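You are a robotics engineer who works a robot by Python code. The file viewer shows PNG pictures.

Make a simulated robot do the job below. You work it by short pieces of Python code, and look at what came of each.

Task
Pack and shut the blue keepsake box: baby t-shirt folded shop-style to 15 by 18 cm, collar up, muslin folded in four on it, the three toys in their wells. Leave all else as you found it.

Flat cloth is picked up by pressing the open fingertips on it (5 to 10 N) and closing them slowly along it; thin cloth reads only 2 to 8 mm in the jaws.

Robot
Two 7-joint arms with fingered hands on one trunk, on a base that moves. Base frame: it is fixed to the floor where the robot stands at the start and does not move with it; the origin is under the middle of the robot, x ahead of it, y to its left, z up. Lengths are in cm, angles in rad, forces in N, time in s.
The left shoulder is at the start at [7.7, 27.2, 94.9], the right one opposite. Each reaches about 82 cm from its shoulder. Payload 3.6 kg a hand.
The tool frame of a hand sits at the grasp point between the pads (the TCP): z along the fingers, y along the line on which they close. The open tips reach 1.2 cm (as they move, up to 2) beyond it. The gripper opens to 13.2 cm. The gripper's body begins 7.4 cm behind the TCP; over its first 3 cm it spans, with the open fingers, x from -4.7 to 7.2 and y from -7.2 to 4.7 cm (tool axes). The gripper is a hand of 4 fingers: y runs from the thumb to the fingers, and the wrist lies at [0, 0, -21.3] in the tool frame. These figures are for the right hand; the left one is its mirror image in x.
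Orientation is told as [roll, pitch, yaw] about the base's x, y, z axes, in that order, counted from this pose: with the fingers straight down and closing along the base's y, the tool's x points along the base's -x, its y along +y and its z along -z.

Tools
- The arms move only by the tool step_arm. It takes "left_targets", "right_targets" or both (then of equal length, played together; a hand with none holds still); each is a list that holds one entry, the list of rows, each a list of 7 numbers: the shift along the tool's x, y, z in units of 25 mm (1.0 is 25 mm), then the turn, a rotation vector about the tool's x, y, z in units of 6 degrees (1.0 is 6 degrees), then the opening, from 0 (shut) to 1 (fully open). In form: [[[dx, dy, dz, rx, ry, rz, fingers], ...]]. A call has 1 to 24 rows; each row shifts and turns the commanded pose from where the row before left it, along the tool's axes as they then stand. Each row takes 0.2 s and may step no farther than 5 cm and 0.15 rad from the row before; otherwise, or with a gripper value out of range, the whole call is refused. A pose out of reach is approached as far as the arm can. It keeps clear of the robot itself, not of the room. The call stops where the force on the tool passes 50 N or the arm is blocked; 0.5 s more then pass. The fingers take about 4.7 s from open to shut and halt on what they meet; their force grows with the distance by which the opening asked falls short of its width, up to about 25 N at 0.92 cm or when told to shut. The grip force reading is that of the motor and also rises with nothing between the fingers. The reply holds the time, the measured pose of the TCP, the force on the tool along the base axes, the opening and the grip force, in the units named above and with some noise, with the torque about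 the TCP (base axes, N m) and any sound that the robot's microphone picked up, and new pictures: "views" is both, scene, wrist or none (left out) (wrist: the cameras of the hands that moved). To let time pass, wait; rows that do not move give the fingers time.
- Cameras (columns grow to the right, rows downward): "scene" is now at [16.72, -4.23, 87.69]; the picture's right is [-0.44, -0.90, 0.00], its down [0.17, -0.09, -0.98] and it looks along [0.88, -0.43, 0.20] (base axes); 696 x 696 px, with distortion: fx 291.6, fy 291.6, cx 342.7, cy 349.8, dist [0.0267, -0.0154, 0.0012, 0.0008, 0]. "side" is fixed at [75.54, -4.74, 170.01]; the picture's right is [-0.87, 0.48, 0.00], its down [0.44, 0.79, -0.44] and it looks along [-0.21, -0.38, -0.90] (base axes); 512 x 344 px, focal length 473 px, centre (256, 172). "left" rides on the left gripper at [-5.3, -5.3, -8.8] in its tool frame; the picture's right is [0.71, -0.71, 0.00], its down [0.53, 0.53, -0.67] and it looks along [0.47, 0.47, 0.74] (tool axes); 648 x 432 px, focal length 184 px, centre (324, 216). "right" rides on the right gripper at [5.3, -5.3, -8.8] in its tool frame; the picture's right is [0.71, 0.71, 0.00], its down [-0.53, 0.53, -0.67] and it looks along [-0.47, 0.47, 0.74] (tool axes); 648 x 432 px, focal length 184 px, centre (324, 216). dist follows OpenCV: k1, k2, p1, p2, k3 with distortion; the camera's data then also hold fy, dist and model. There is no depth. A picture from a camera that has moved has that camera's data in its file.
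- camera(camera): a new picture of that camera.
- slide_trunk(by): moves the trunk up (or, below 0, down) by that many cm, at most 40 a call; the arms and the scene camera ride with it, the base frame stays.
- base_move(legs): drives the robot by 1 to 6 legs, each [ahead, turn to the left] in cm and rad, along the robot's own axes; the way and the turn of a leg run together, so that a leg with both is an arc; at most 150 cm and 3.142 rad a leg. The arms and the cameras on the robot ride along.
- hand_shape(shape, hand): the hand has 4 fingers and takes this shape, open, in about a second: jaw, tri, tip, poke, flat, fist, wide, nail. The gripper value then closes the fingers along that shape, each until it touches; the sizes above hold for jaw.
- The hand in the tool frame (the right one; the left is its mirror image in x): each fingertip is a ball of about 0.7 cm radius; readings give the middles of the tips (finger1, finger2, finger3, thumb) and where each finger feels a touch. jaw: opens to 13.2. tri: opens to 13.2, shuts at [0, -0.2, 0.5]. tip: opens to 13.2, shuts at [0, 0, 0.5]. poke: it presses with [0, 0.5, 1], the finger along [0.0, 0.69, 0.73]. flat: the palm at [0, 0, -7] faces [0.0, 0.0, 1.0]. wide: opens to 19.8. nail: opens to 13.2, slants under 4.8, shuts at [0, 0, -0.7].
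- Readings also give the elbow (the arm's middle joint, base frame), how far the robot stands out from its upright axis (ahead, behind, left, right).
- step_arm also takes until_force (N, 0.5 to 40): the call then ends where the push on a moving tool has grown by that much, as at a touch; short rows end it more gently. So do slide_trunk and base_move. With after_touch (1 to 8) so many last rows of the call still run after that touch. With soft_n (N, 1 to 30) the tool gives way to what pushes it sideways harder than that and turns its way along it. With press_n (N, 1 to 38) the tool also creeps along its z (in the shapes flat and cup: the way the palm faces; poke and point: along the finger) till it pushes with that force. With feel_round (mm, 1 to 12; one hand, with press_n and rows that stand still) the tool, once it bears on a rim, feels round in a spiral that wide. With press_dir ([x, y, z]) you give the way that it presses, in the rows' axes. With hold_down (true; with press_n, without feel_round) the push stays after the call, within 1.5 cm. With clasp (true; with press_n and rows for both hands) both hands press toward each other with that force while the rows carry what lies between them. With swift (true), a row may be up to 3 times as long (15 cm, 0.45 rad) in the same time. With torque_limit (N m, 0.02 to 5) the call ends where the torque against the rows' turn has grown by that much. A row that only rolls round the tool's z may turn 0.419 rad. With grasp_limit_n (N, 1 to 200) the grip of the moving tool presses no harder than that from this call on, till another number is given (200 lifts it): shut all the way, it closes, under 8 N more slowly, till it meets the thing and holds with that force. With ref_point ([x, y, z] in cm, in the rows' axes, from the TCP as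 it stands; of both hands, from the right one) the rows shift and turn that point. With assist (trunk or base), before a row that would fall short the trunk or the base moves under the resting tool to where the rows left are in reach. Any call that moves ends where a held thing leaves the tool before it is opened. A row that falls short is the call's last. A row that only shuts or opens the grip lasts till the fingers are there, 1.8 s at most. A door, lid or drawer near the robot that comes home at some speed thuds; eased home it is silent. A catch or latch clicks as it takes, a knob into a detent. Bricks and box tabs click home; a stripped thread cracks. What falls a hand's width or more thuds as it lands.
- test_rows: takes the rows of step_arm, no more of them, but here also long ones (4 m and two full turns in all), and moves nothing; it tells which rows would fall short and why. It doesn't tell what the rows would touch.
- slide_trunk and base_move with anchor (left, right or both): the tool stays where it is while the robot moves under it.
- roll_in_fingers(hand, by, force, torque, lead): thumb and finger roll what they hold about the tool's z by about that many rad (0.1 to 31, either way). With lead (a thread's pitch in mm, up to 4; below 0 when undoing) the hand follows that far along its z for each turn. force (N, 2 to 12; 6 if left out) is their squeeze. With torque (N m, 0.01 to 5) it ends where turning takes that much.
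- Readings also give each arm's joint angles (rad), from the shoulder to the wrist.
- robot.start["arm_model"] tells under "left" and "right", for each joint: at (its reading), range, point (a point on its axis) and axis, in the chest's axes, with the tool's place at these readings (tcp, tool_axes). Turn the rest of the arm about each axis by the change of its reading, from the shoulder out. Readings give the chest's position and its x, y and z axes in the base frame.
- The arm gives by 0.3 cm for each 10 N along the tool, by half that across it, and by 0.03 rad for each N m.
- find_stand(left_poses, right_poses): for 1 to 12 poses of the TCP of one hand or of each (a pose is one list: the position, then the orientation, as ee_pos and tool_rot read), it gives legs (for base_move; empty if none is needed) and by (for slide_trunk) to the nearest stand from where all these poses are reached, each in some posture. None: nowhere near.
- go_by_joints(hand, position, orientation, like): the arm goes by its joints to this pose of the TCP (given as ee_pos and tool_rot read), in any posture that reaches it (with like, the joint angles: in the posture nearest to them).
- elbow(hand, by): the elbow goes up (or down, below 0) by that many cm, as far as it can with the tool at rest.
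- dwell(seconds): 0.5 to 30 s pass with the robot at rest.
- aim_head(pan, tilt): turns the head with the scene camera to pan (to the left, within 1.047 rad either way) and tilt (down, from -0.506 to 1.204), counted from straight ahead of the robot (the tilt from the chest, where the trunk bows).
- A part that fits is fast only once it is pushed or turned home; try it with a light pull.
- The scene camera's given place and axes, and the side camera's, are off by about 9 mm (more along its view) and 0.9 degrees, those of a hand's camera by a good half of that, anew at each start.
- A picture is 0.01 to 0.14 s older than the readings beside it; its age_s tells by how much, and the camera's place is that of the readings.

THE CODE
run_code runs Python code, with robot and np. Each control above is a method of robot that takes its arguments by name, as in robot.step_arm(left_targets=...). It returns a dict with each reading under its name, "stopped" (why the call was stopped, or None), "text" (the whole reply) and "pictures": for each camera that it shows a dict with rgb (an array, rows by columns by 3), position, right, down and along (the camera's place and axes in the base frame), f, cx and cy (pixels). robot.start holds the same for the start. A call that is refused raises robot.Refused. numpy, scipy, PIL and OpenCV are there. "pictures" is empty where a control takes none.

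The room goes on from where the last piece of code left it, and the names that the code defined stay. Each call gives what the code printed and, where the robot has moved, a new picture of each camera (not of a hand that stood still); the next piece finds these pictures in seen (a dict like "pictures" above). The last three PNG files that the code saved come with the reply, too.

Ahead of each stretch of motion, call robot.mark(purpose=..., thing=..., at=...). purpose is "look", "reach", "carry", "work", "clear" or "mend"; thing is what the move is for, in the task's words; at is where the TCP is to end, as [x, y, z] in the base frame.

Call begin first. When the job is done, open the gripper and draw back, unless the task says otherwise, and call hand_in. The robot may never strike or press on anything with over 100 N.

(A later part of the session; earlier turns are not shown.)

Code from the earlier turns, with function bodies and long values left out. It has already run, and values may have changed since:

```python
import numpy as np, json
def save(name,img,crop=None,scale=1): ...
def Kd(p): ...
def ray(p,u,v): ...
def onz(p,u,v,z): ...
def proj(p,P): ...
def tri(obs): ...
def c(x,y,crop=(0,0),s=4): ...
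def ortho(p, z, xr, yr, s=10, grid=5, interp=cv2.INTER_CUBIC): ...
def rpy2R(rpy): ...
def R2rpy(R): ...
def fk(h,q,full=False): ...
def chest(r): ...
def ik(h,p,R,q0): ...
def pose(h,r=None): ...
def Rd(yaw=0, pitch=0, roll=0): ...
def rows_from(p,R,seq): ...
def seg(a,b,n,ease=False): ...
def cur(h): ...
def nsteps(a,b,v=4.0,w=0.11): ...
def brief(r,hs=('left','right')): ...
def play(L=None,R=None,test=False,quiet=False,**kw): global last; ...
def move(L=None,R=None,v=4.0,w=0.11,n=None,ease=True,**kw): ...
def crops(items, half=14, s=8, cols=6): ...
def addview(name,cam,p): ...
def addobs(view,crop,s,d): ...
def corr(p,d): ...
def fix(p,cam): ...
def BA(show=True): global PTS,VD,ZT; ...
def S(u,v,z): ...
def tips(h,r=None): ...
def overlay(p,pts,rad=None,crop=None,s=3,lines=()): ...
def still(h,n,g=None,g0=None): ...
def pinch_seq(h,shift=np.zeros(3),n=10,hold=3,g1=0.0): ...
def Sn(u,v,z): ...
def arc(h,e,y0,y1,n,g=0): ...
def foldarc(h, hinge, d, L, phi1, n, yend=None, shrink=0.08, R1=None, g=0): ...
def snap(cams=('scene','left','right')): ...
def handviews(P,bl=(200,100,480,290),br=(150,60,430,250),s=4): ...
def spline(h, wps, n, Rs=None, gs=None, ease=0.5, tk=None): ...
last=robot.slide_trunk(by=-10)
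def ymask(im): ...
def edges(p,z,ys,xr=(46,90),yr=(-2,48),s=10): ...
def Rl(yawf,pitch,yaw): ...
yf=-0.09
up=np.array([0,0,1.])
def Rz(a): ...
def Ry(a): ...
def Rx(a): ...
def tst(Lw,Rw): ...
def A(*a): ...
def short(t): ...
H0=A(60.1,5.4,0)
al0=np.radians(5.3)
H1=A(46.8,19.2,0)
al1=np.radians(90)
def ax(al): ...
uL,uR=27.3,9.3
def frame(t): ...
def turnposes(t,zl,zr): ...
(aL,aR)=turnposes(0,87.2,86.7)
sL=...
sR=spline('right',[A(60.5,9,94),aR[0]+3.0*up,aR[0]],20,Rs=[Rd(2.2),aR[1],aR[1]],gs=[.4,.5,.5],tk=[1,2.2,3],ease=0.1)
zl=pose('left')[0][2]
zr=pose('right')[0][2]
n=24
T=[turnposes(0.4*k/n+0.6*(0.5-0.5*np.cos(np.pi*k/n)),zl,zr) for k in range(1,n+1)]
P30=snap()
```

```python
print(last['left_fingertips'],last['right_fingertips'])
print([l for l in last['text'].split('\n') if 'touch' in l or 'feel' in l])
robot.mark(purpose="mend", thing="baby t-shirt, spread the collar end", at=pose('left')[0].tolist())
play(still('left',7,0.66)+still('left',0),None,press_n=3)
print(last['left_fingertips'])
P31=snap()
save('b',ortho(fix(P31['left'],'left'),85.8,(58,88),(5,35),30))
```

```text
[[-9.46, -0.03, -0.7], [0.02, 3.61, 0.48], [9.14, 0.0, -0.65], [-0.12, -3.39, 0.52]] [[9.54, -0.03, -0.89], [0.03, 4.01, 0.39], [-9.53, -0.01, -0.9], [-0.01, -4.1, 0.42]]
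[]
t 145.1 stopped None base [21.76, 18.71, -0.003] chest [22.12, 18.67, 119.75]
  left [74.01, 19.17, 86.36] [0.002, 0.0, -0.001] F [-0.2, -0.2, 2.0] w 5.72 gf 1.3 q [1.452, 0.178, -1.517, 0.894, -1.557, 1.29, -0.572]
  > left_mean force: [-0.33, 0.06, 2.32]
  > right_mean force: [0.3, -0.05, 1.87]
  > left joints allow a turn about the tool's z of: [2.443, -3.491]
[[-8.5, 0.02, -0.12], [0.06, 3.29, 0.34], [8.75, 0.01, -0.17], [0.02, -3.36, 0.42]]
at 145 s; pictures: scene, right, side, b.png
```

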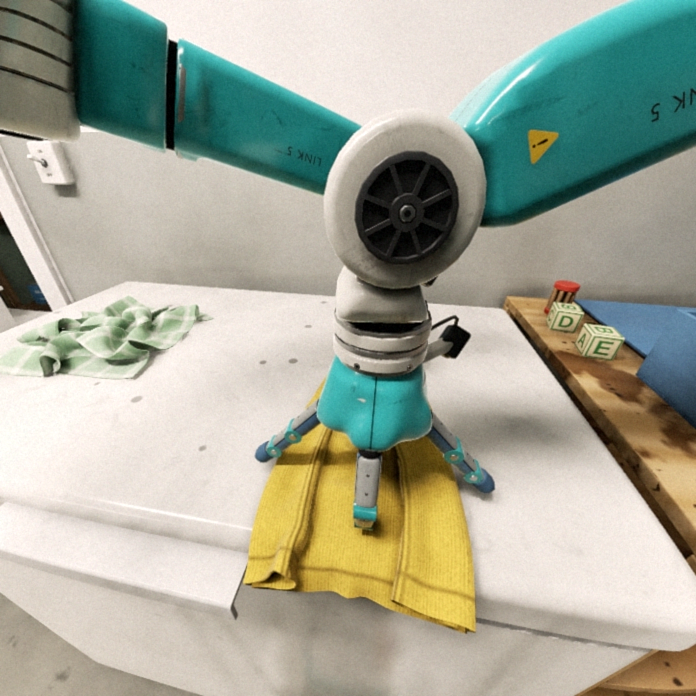

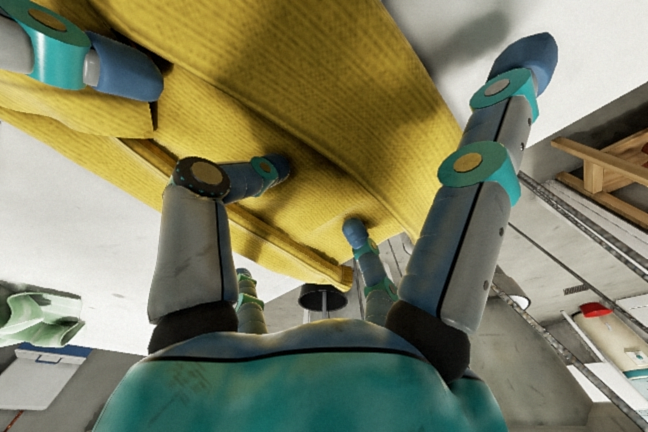

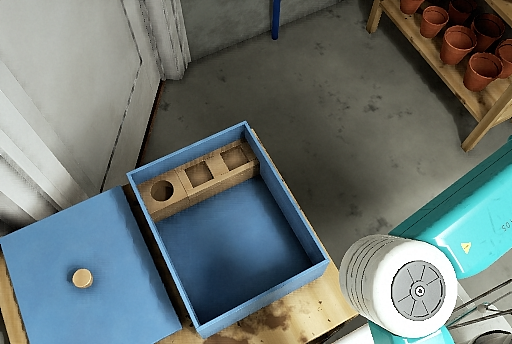

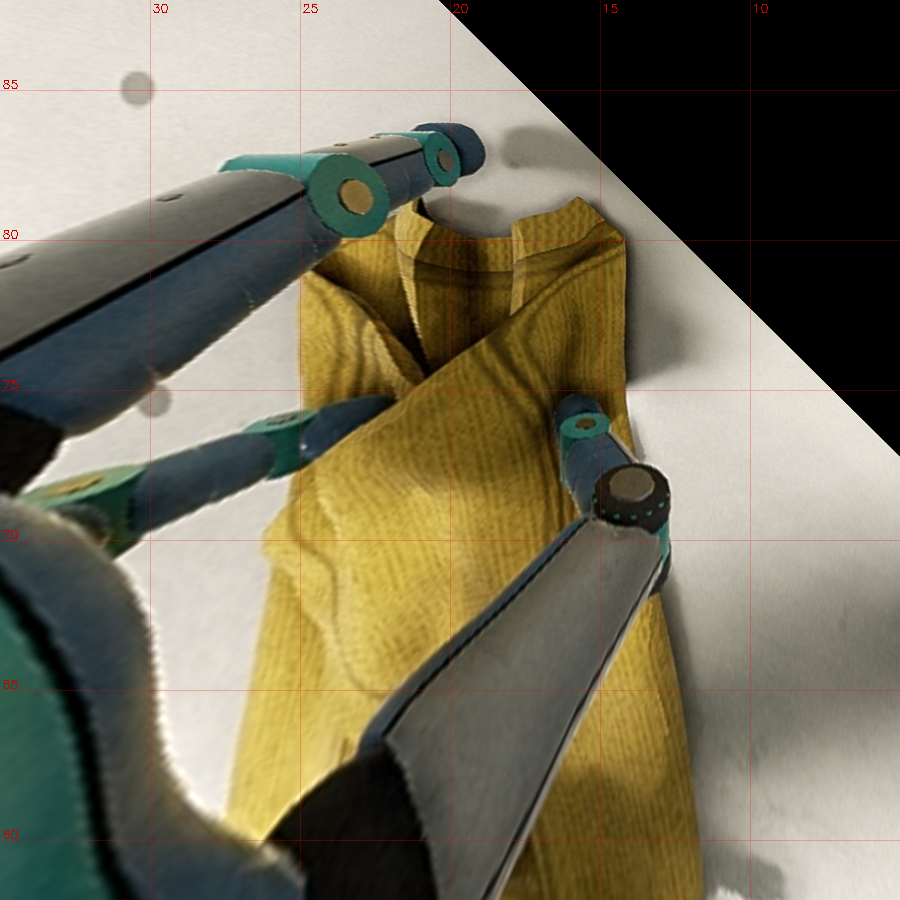

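```python
print(last['text'])
```

```text
t: 145.1
left_ee_pos: [74.01, 19.17, 86.36]
left_tool_rot: [0.002, 0.0, -0.001]
left_wrist_force: [-0.2, -0.2, 2.0]
left_mean force: [-0.33, 0.06, 2.32]
left_moment: [-0.01, -0.02, 0.01]
left_width: 5.72
left_finger_force: 1.3
left_shape: tip
left_fingertips: [[-8.5, 0.02, -0.12], [0.06, 3.29, 0.34], [8.75, 0.01, -0.17], [0.02, -3.36, 0.42]]
left_joint angles: [1.452, 0.178, -1.517, 0.894, -1.557, 1.29, -0.572]
left_elbow: [56.5, 40.88, 115.79]
right_ee_pos: [56.1, 19.21, 86.14]
right_tool_rot: [0.0, 0.0, 1.571]
right_wrist_force: [0.1, 0.0, 2.0]
right_mean force: [0.3, -0.05, 1.87]
right_moment: [-0.01, 0.0, 0.01]
right_width: 5.12
right_finger_force: 0.7
right_shape: tip
right_fingertips: [[9.51, 0.0, -0.73], [0.01, 3.18, 0.45], [-9.4, 0.01, -0.71], [-0.06, -3.21, 0.55]]
right_joint angles: [1.581, 0.309, -1.73, 1.719, -1.648, 1.119, 1.726]
right_elbow: [57.19, -6.68, 120.4]
left joints allow a turn about the tool's z of: [2.443, -3.491]
trunk travel left (down, up): [-47.5, 20.1]
robot x, y, heading: [21.76, 18.71, -0.003]
stands out: [62.0, 25.0, 35.0, 34.0]
chest position: [22.12, 18.67, 119.75]
chest axes: [[0.9999, -0.0052, -0.0156], [0.0052, 1.0, 0.0], [0.0156, -0.0001, 0.9999]]
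head pan, tilt: [0.152, 0.55]
at 145 s; pictures: none, as the robot has not moved
```

```python
pl,Rl_=pose('left');pr,Rr_=pose('right')
play([(pl,Rl_,0.70)]*2,[(pr,Rr_,0.54)]*2)
print(last['left_fingertips'],last['right_fingertips'])
P32=snap()
save('b',ortho(fix(P32['left'],'left'),85.8,(58,88),(5,35),30))
```

```text
t 146.7 stopped None base [21.76, 18.71, -0.003] chest [22.1, 18.67, 119.75]
  left [74.0, 19.12, 86.38] [0.0, 0.0, -0.001] F [-0.3, -0.1, 4.3] w 9.3 gf 10.9 q [1.452, 0.178, -1.517, 0.895, -1.557, 1.288, -0.572]
  right [56.08, 19.2, 86.11] [0.0, 0.0, 1.571] F [0.1, -0.1, 0.1] w 6.24 gf 5.5 q [1.58, 0.309, -1.73, 1.717, -1.648, 1.119, 1.726]
  > left_mean force: [-0.12, -0.03, 2.72]
  > right_mean force: [0.21, 0.05, 1.42]
  > left joints allow a turn about the tool's z of: [2.443, -3.491]
  > right joints allow a turn about the tool's z of: [1.222, -4.712]
[[-9.31, -0.08, -0.72], [0.06, 5.13, 0.56], [9.31, 0.01, -0.73], [-0.02, -5.09, 0.36]] [[9.25, -0.06, -0.68], [0.03, 3.48, 0.47], [-9.4, 0.01, -0.71], [-0.05, -3.71, 0.41]]
at 147 s; pictures: scene, right, left, side, b.png
```

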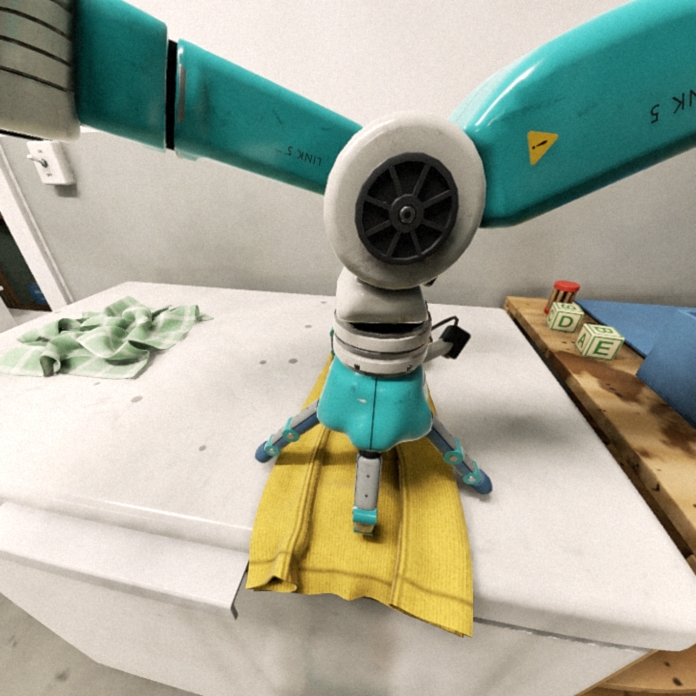

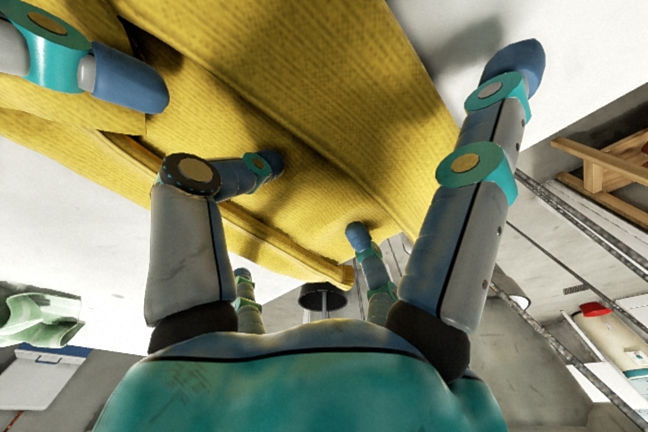

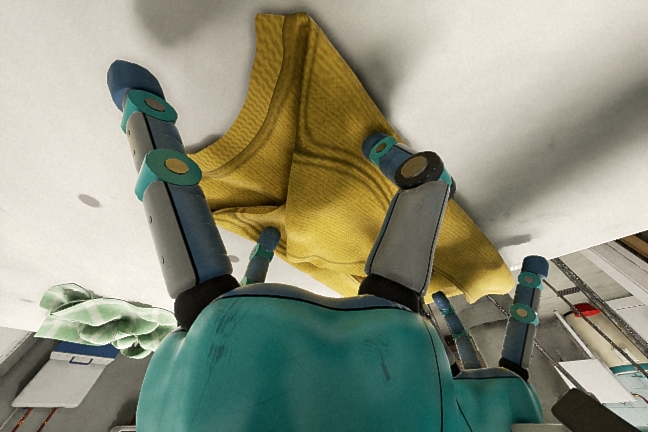

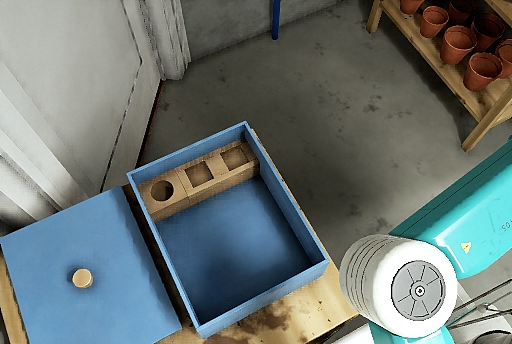

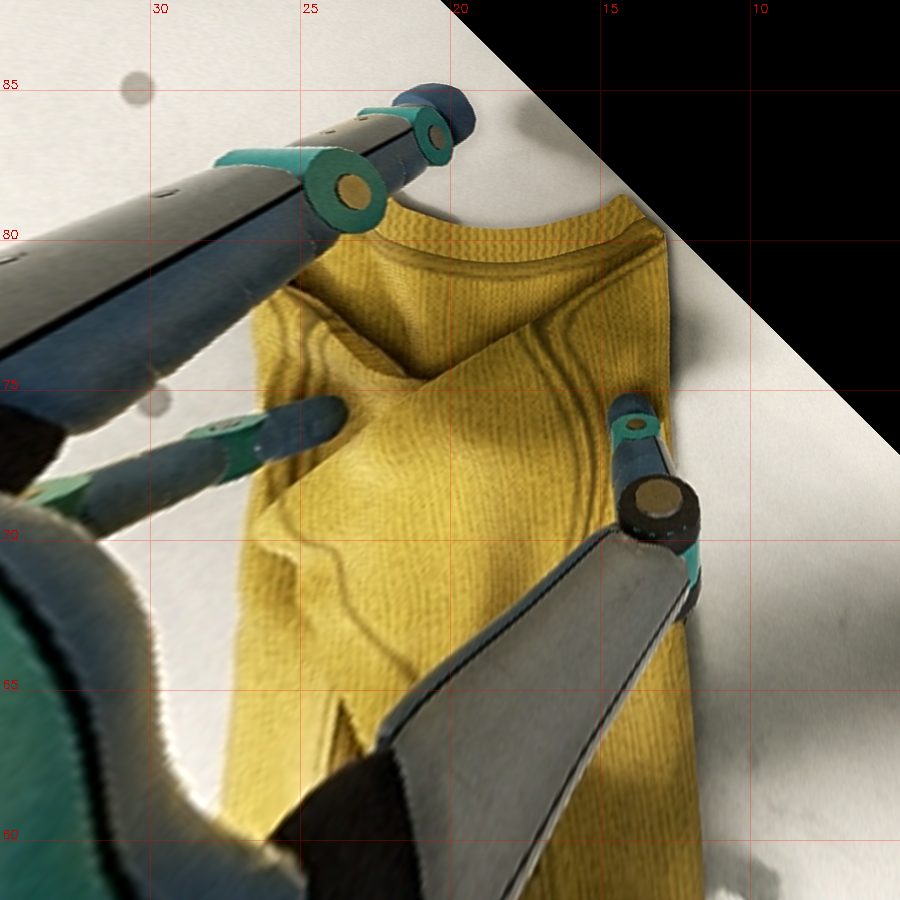

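```python
robot.mark(purpose="reach", thing="baby t-shirt, both shoulders", at=[78,25.6,91])
ps=np.pi/2+0.2
pl=pose('left')[0];pr=pose('right')[0]
tk=[0.5,1.4,2.4,3.3]
sL=spline('left',[pl+2.6*up,A(74.5,24,92),A(76.5,27,92.5),A(77.8,25.8,91.5)],22,Rs=[Rd(0.0),Rd(0.6),Rd(1.27),Rd(ps)],gs=[.76,.55,.35,.24],tk=tk,ease=0.0)
sR=spline('right',[pr+2.6*up,A(59,11,92),A(71,10.5,92.5),A(77.8,13.2,91.5)],22,Rs=[Rd(np.pi/2),Rd(1.65),Rd(ps),Rd(ps)],gs=[.6,.5,.3,.24],tk=tk,ease=0.0)
t=play(sL,sR,test=True)
if 'every row is in reach' in t['text']:
    play(sL,sR)
    P33=snap()
    save('a',ortho(fix(P33['scene'],'scene'),85.6,(44,88),(-2,42),24))
    save('b',np.hstack([ortho(fix(P33['left'],'left'),85.6,(62,86),(8,32),28,2),ortho(fix(P33['right'],'right'),85.6,(62,86),(8,32),28,2)]))
```

```text
every row is in reach
left fingertips at the last pose, as now bent (base frame): [[75.9, 35.1, 92.0], [73.1, 25.0, 90.8], [79.6, 16.9, 92.0], [82.5, 26.9, 90.9]]
right fingertips at the last pose, as now bent (base frame): [[79.6, 4.1, 92.0], [74.5, 12.5, 91.0], [75.9, 22.3, 92.1], [81.3, 13.9, 91.0]]
t 151.6 stopped None base [21.76, 18.71, -0.003] chest [22.17, 18.67, 119.74]
  left [77.84, 25.96, 91.34] [0.002, 0.0, 1.769] F [-0.2, 0.1, 0.2] w 3.06 gf 0.1 q [1.504, 0.356, -1.501, 0.942, -1.482, 1.346, 1.07]
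  right [77.83, 13.22, 91.45] [0.002, -0.002, 1.768] F [0.1, -0.1, -0.7] w 3.1 gf 0.1 q [1.567, 0.279, -1.607, 0.855, -1.361, 1.3, 0.648]
  > left joints allow a turn about the tool's z of: [4.014, -1.92]
  > right joints allow a turn about the tool's z of: [2.443, -3.665]
at 152 s; pictures: scene, right, left, side, a.png, b.png
```

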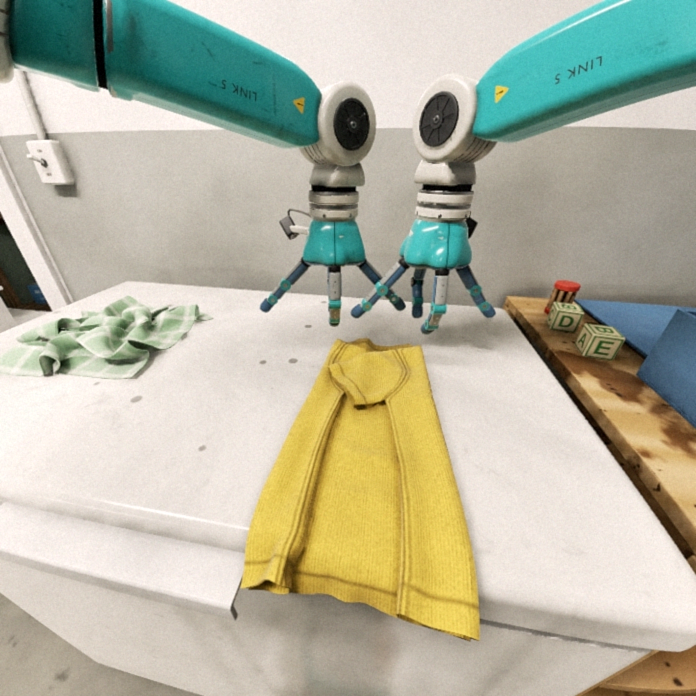

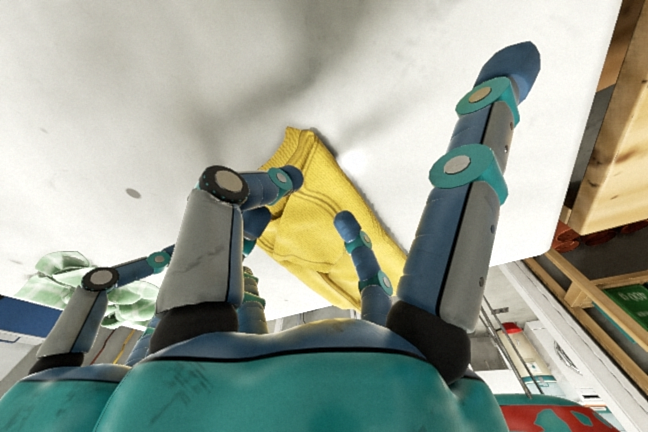

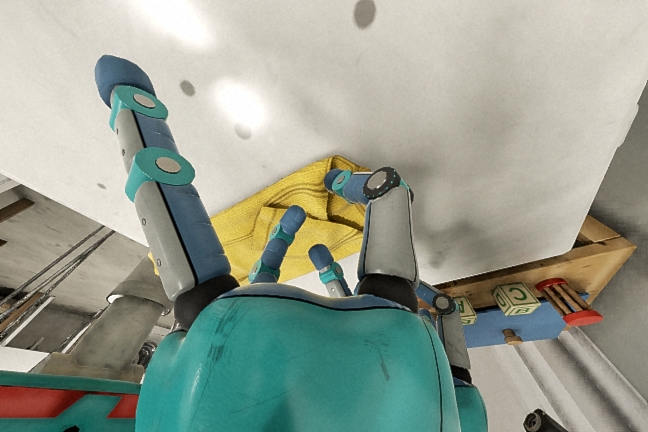

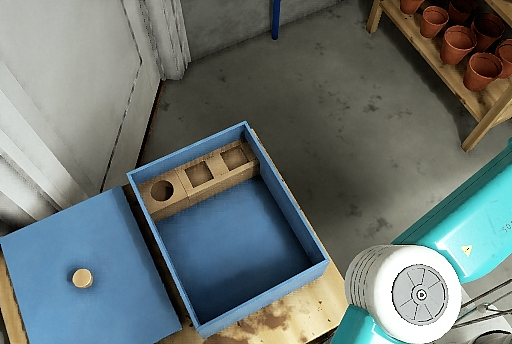

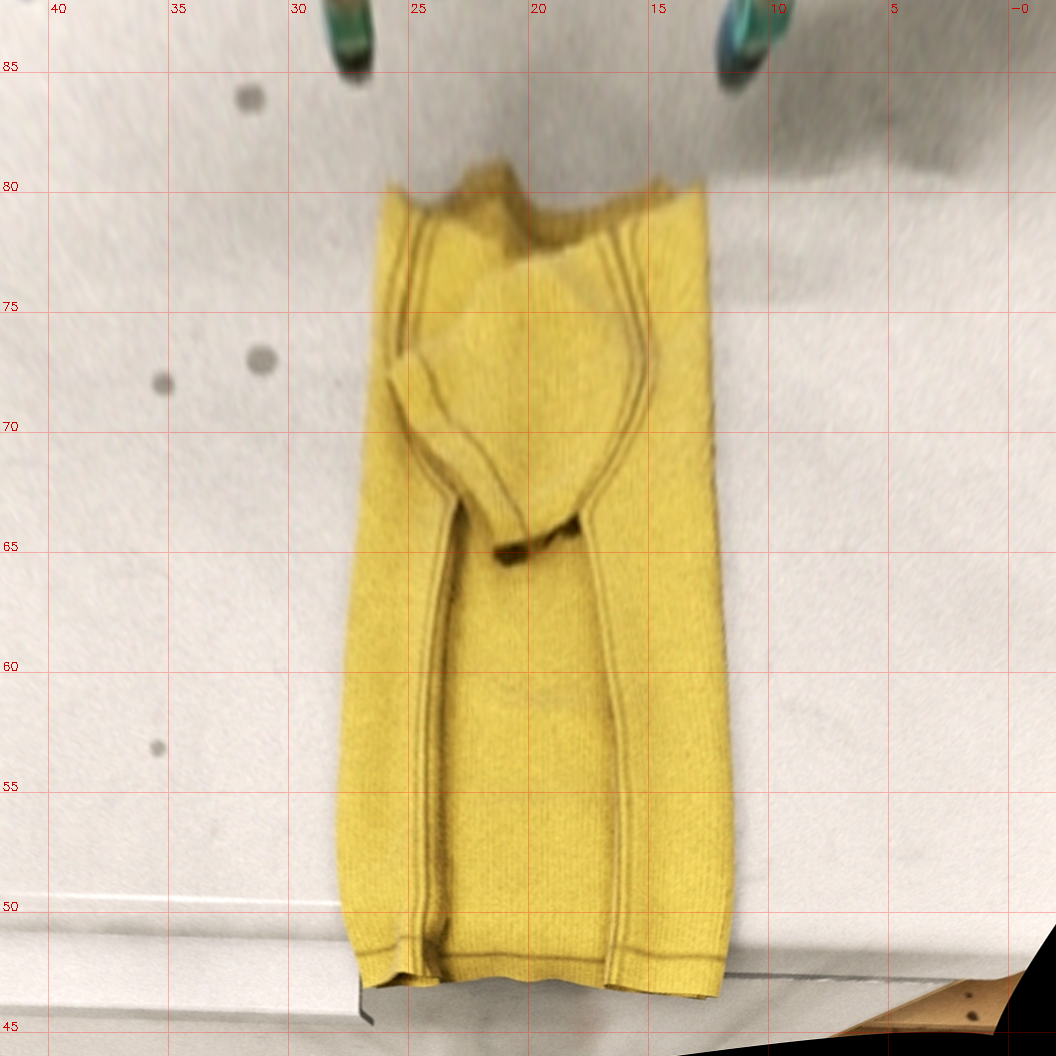

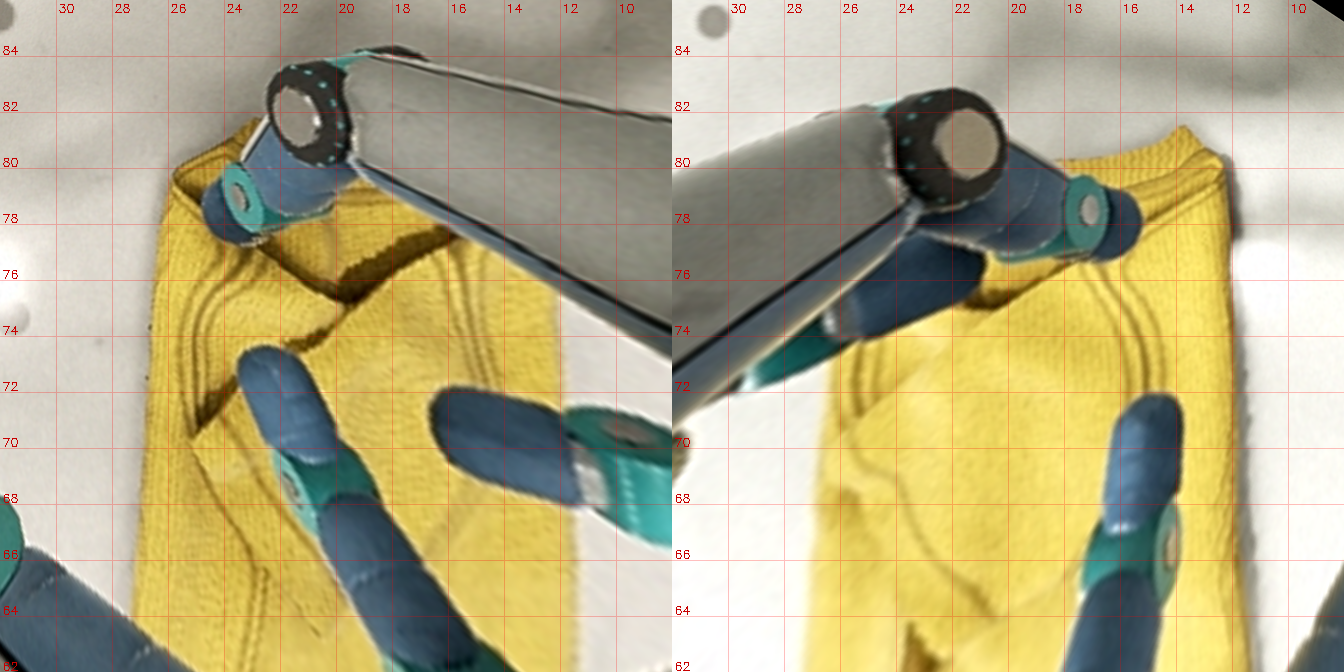

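```python
save('a',P33['scene'],(225,440,500,660),5)
save('b',P32['right'],(200,170,440,310),5)
sc=fix(P33['scene'],'scene'); rc=fix(P30['right'],'right')
def row_edges(p,z,xs,xr=(44,88),yr=(-2,42),s=10):
    m=ymask(ortho(p,z,xr,yr,s,0)); out=[]
    for x in xs:
        row=np.nonzero(m[int((xr[1]-x)*s)])[0]
        out.append((x,round(float(yr[1]-row.min()/s),1),round(float(yr[1]-row.max()/s),1),round(float(row.max()-row.min())/s,1)) if len(row) else None)
    return out
for z in (85.5,86.0): print(z,row_edges(sc,z,[49,52,55,58,62,66,70,75]))
```

```text
85.5 [(49, 27.5, 11.6, 15.9), (52, 27.9, 11.4, 16.5), (55, 27.9, 11.5, 16.4), (58, 27.8, 11.7, 16.1), (62, 27.5, 11.9, 15.6), (66, 27.1, 12.1, 15.0), (70, 26.8, 12.3, 14.5), (75, 26.4, 12.5, 13.9)]
86.0 [(49, 27.4, 11.8, 15.6), (52, 27.8, 11.6, 16.2), (55, 27.7, 11.7, 16.0), (58, 27.6, 11.8, 15.8), (62, 27.3, 12.1, 15.2), (66, 26.9, 12.3, 14.6), (70, 26.6, 12.5, 14.1), (75, 26.2, 12.6, 13.6)]
at 152 s; pictures: a.png, b.png
```

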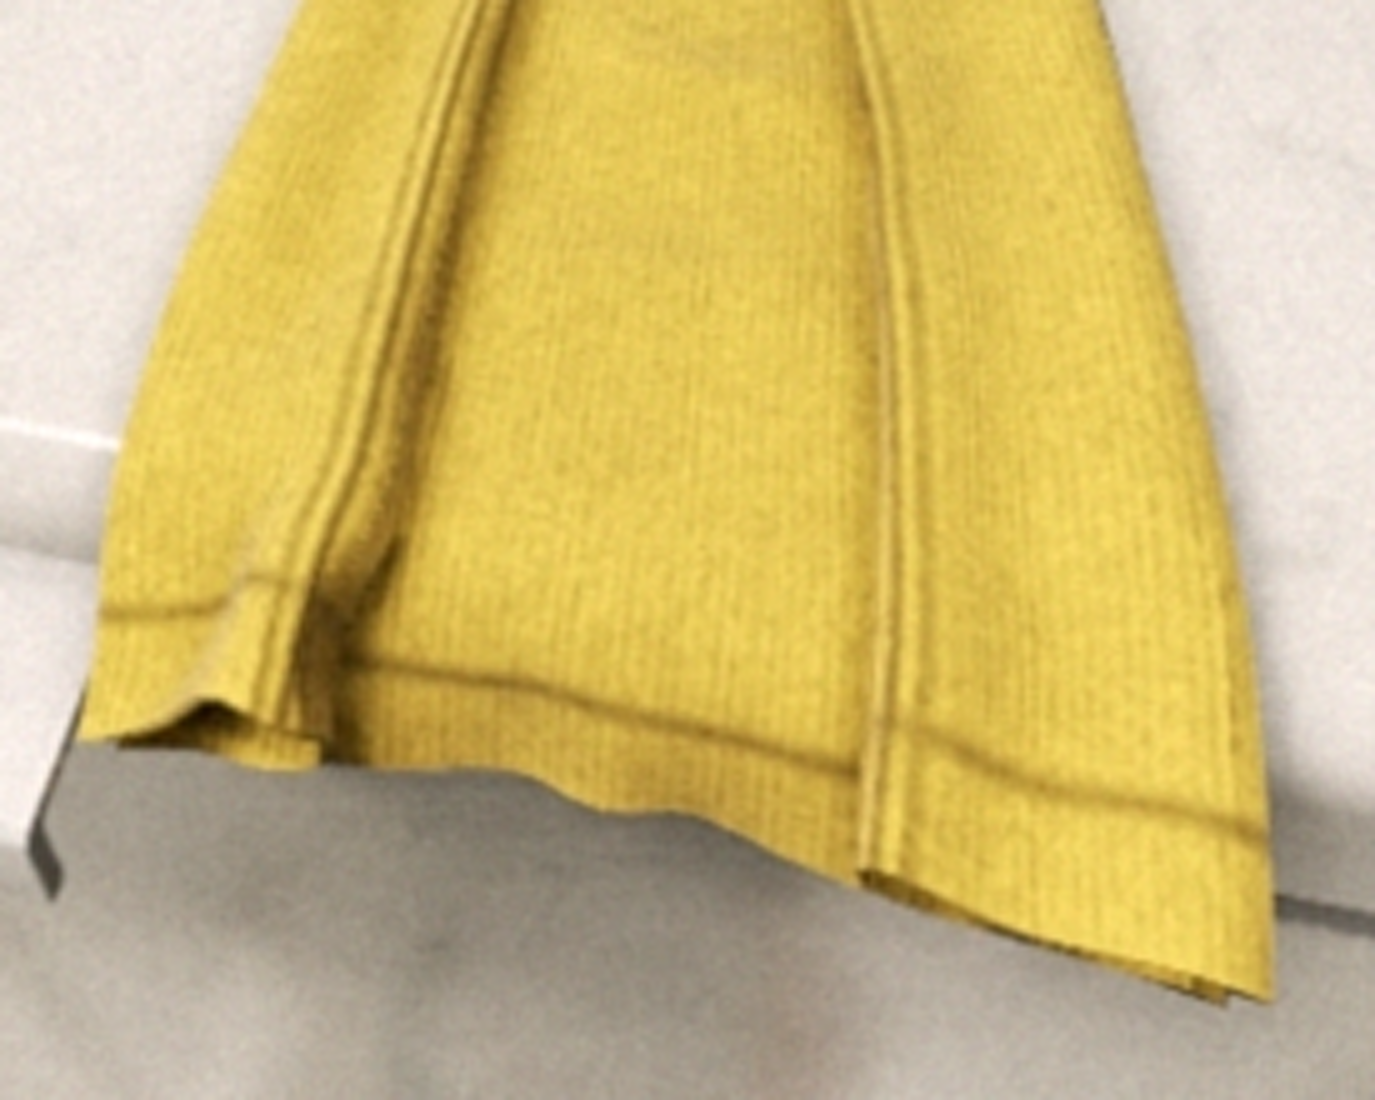

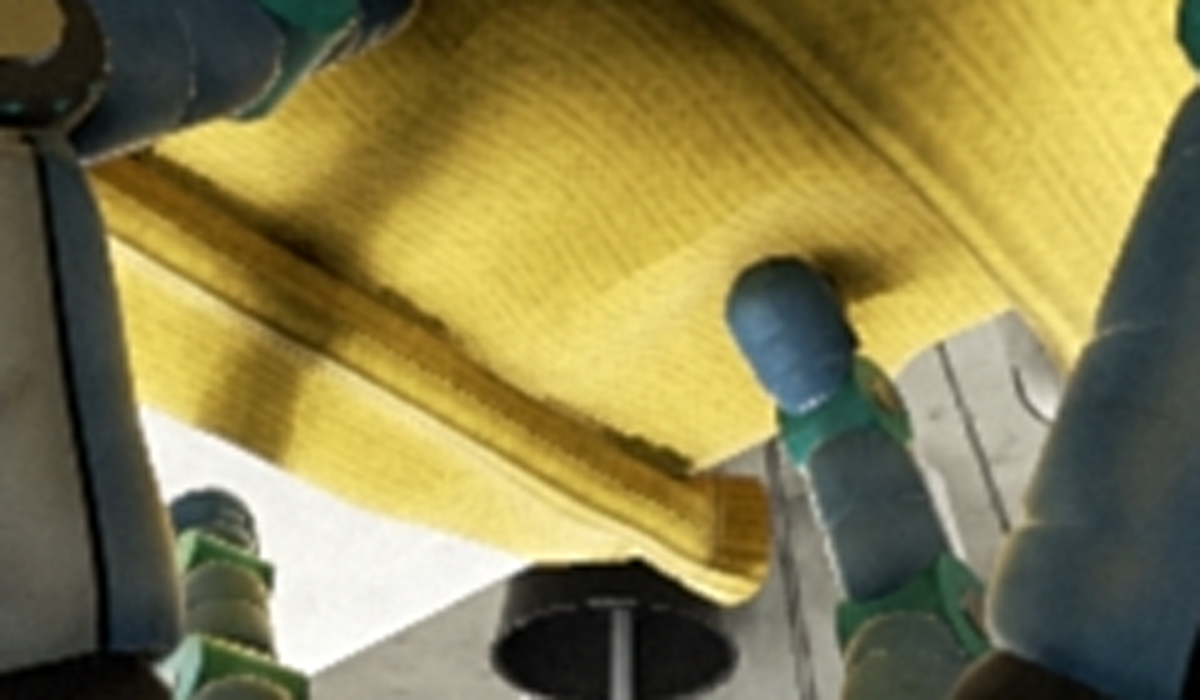

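```python
TL=(A(77.45,25.1,86.6),Rd(ps),0.245);TR=(A(77.8,13.3,86.4),Rd(ps),0.245)
t=move(TL,TR,n=5,test=True)
if 'every row is in reach' in t['text']:
    move(TL,TR,n=5)
    play(still('left',5),still('right',5),press_n=7)
    Pa=snap(('left','right'))
    robot.mark(purpose="work", thing="baby t-shirt, pinch both shoulders", at=TL[0].tolist())
    if last['stopped'] is None and min(last['left_wrist_force'][2],last['right_wrist_force'][2])>3:
        play(pinch_seq('left',n=9),pinch_seq('right',n=9),press_n=7,grasp_limit_n=15)
    P34=snap()
    save('b',handviews(Pa,bl=(240,130,420,250),br=(240,130,420,250),s=5))
    save('c',handviews(P34,bl=(240,130,420,250),br=(240,130,420,250),s=5))
```

```text
every row is in reach
left fingertips at the last pose, as now bent (base frame): [[75.5, 34.5, 87.5], [75.8, 24.7, 86.2], [79.3, 15.7, 87.5], [79.4, 25.5, 86.2]]
right fingertips at the last pose, as now bent (base frame): [[79.6, 4.3, 86.9], [75.6, 12.8, 85.8], [75.9, 22.3, 86.9], [80.0, 13.7, 85.9]]
t 153.1 stopped None base [21.76, 18.71, -0.003] chest [22.15, 18.68, 119.74]
  left [77.45, 25.06, 86.63] [-0.005, 0.002, 1.768] F [0.0, 0.0, 0.2] w 3.06 gf 0.1 q [1.44, 0.283, -1.531, 0.867, -1.518, 1.274, 1.059]
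  right [77.78, 13.26, 86.37] [0.0, -0.002, 1.77] F [0.3, 0.0, 0.0] w 3.18 gf 0.1 q [1.485, 0.204, -1.634, 0.747, -1.391, 1.239, 0.6]
  > left joints allow a turn about the tool's z of: [4.014, -1.92]
  > right joints allow a turn about the tool's z of: [2.443, -3.491]
t 154.4 stopped None base [21.76, 18.71, -0.003] chest [22.02, 18.67, 119.74]
  left [77.37, 25.01, 86.28] [-0.004, 0.002, 1.766] F [-0.4, 0.0, 6.5] w 3.14 gf 0.0 q [1.433, 0.274, -1.531, 0.848, -1.518, 1.271, 1.047]
  right [77.75, 13.26, 86.13] [0.0, -0.002, 1.77] F [-1.0, -0.1, 8.1] w 3.28 gf 0.1 q [1.48, 0.194, -1.634, 0.724, -1.389, 1.239, 0.588]
  > left_mean force: [-0.45, 0.35, 4.54]
  > right_mean force: [-0.64, -0.03, 4.86]
  > left joints allow a turn about the tool's z of: [4.014, -1.92]
  > right joints allow a turn about the tool's z of: [2.443, -3.491]
t 158.8 stopped None base [21.76, 18.71, -0.003] chest [22.05, 18.67, 119.74]
  left [77.49, 25.03, 85.9] [-0.009, 0.002, 1.768] F [-0.4, 0.5, 6.7] w 1.66 gf 15.1 q [1.428, 0.269, -1.534, 0.843, -1.524, 1.262, 1.049]
  right [77.82, 13.34, 85.76] [-0.003, -0.004, 1.77] F [-0.4, -0.6, 6.5] w 1.36 gf 15.1 q [1.475, 0.188, -1.635, 0.717, -1.395, 1.23, 0.588]
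  > left_mean force: [0.02, -0.1, 6.22]
  > right_mean force: [0.04, -0.21, 6.6]
  > left joints allow a turn about the tool's z of: [4.014, -1.92]
  > right joints allow a turn about the tool's z of: [2.443, -3.491]
at 159 s; pictures: scene, right, left, side, b.png, c.png
```

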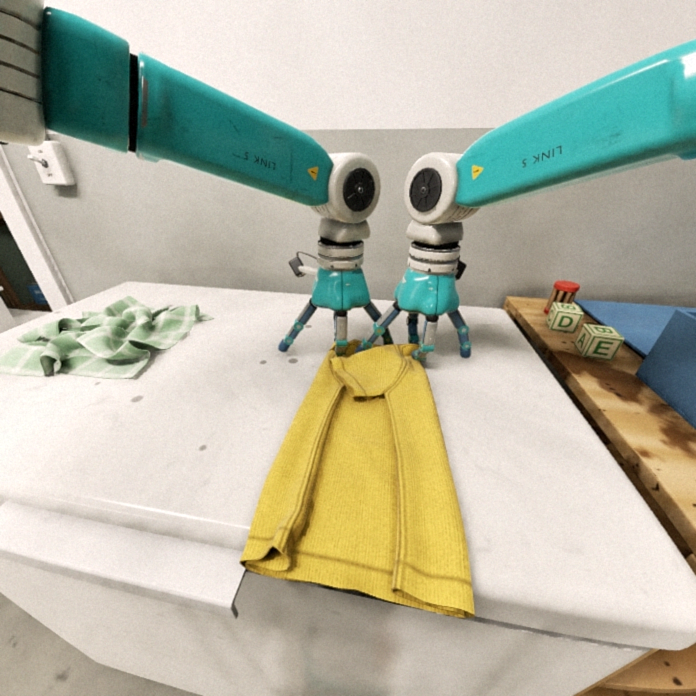

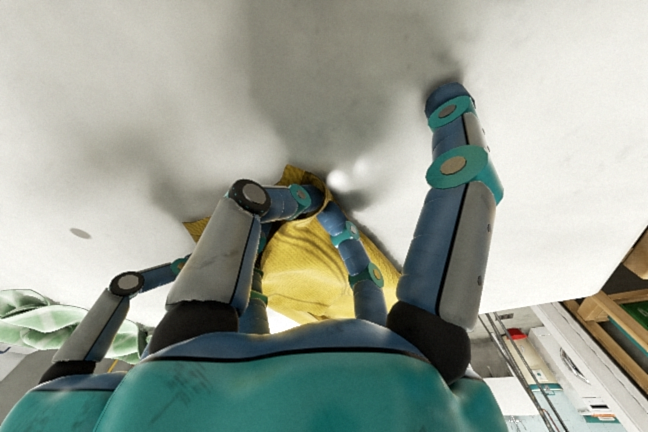

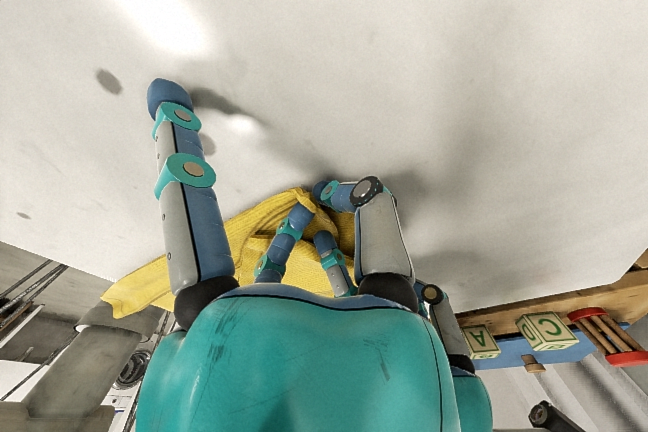

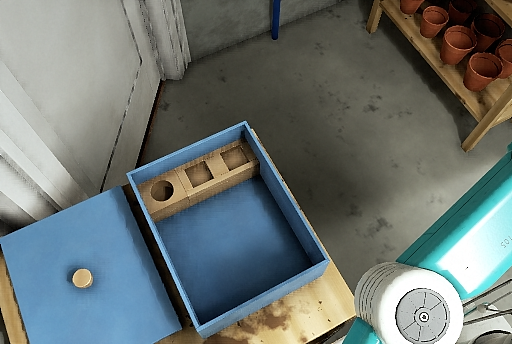

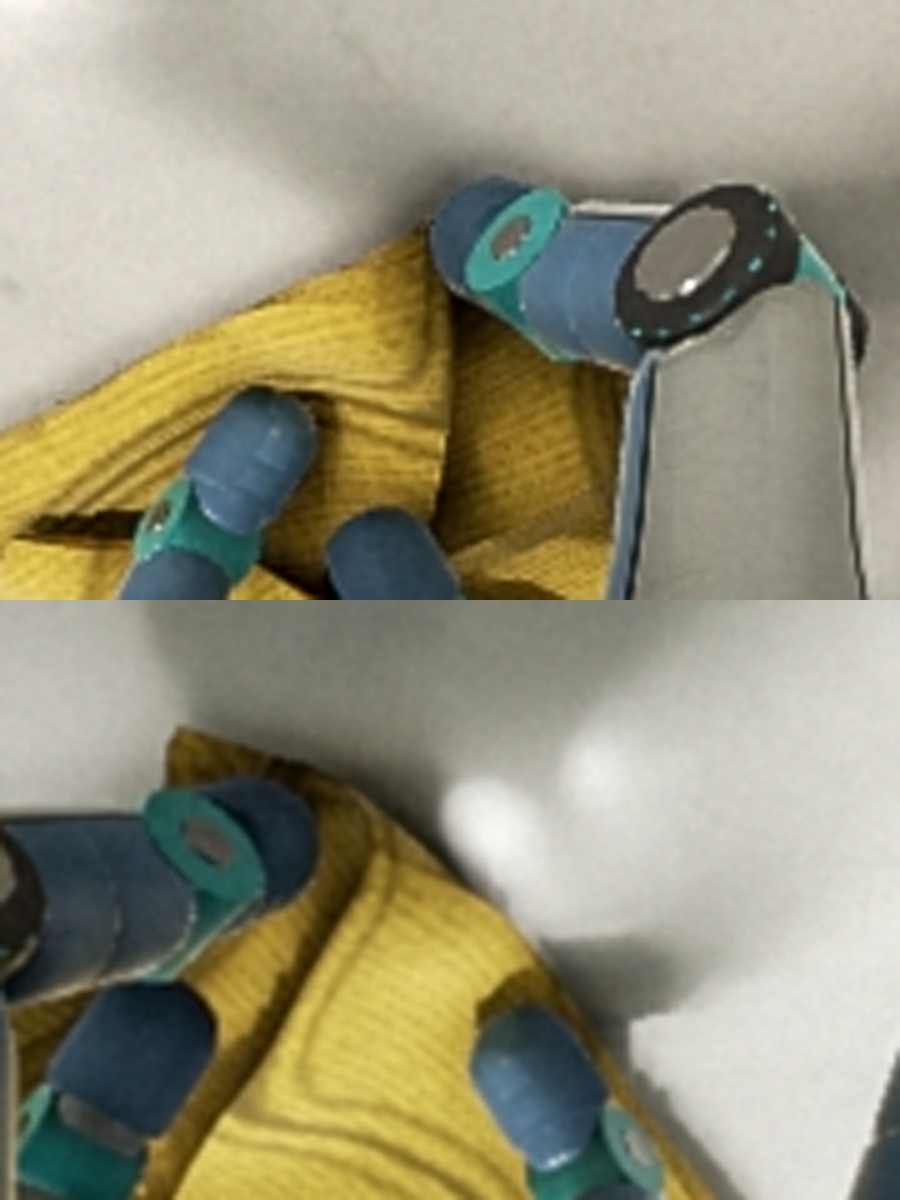

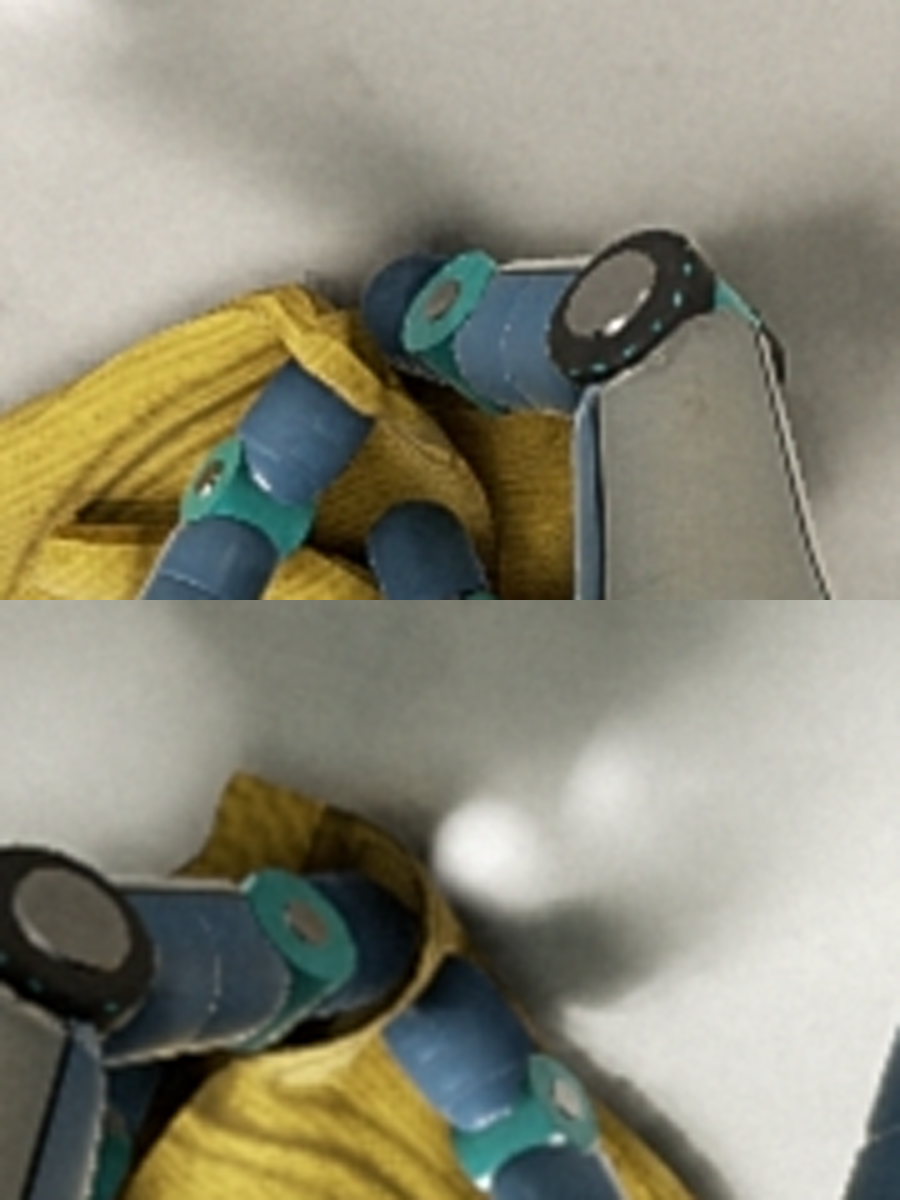

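```python
pl=pose('left')[0];pr=pose('right')[0]
robot.mark(purpose="work", thing="baby t-shirt, fold the collar end over", at=[76.5,25,97])
W=[A(0,0,3),A(-0.2,0,7.5),A(-1.2,0,11.3)]
play(spline('left',[pl+w for w in W],12,Rs=[Rd(ps)]*3),spline('right',[pr+w+A(0,0,0.1) for w in W],12,Rs=[Rd(ps)]*3))
P35=snap()
save('a',ortho(fix(P35['scene'],'scene'),85.5,(44,88),(-2,42),24))
save('b',P35['scene'],(240,220,500,560),4)
save('c',handviews(P35,bl=(150,110,430,300),br=(200,110,480,300)))
```

```text
t 161.6 stopped None base [21.76, 18.71, -0.003] chest [22.16, 18.66, 119.74]
  left [76.31, 25.05, 96.83] [0.003, 0.0, 1.777] F [-0.1, 0.0, -0.3] w 1.5 gf 14.6 q [1.587, 0.422, -1.466, 1.082, -1.443, 1.419, 1.168]
  right [76.57, 13.31, 96.76] [0.0, 0.003, 1.773] F [-0.1, 0.1, -0.7] w 1.12 gf 14.9 q [1.653, 0.367, -1.578, 1.009, -1.339, 1.363, 0.726]
  > left joints allow a turn about the tool's z of: [4.014, -1.92]
  > right joints allow a turn about the tool's z of: [2.269, -3.665]
at 162 s; pictures: scene, right, left, side, a.png, b.png, c.png
```

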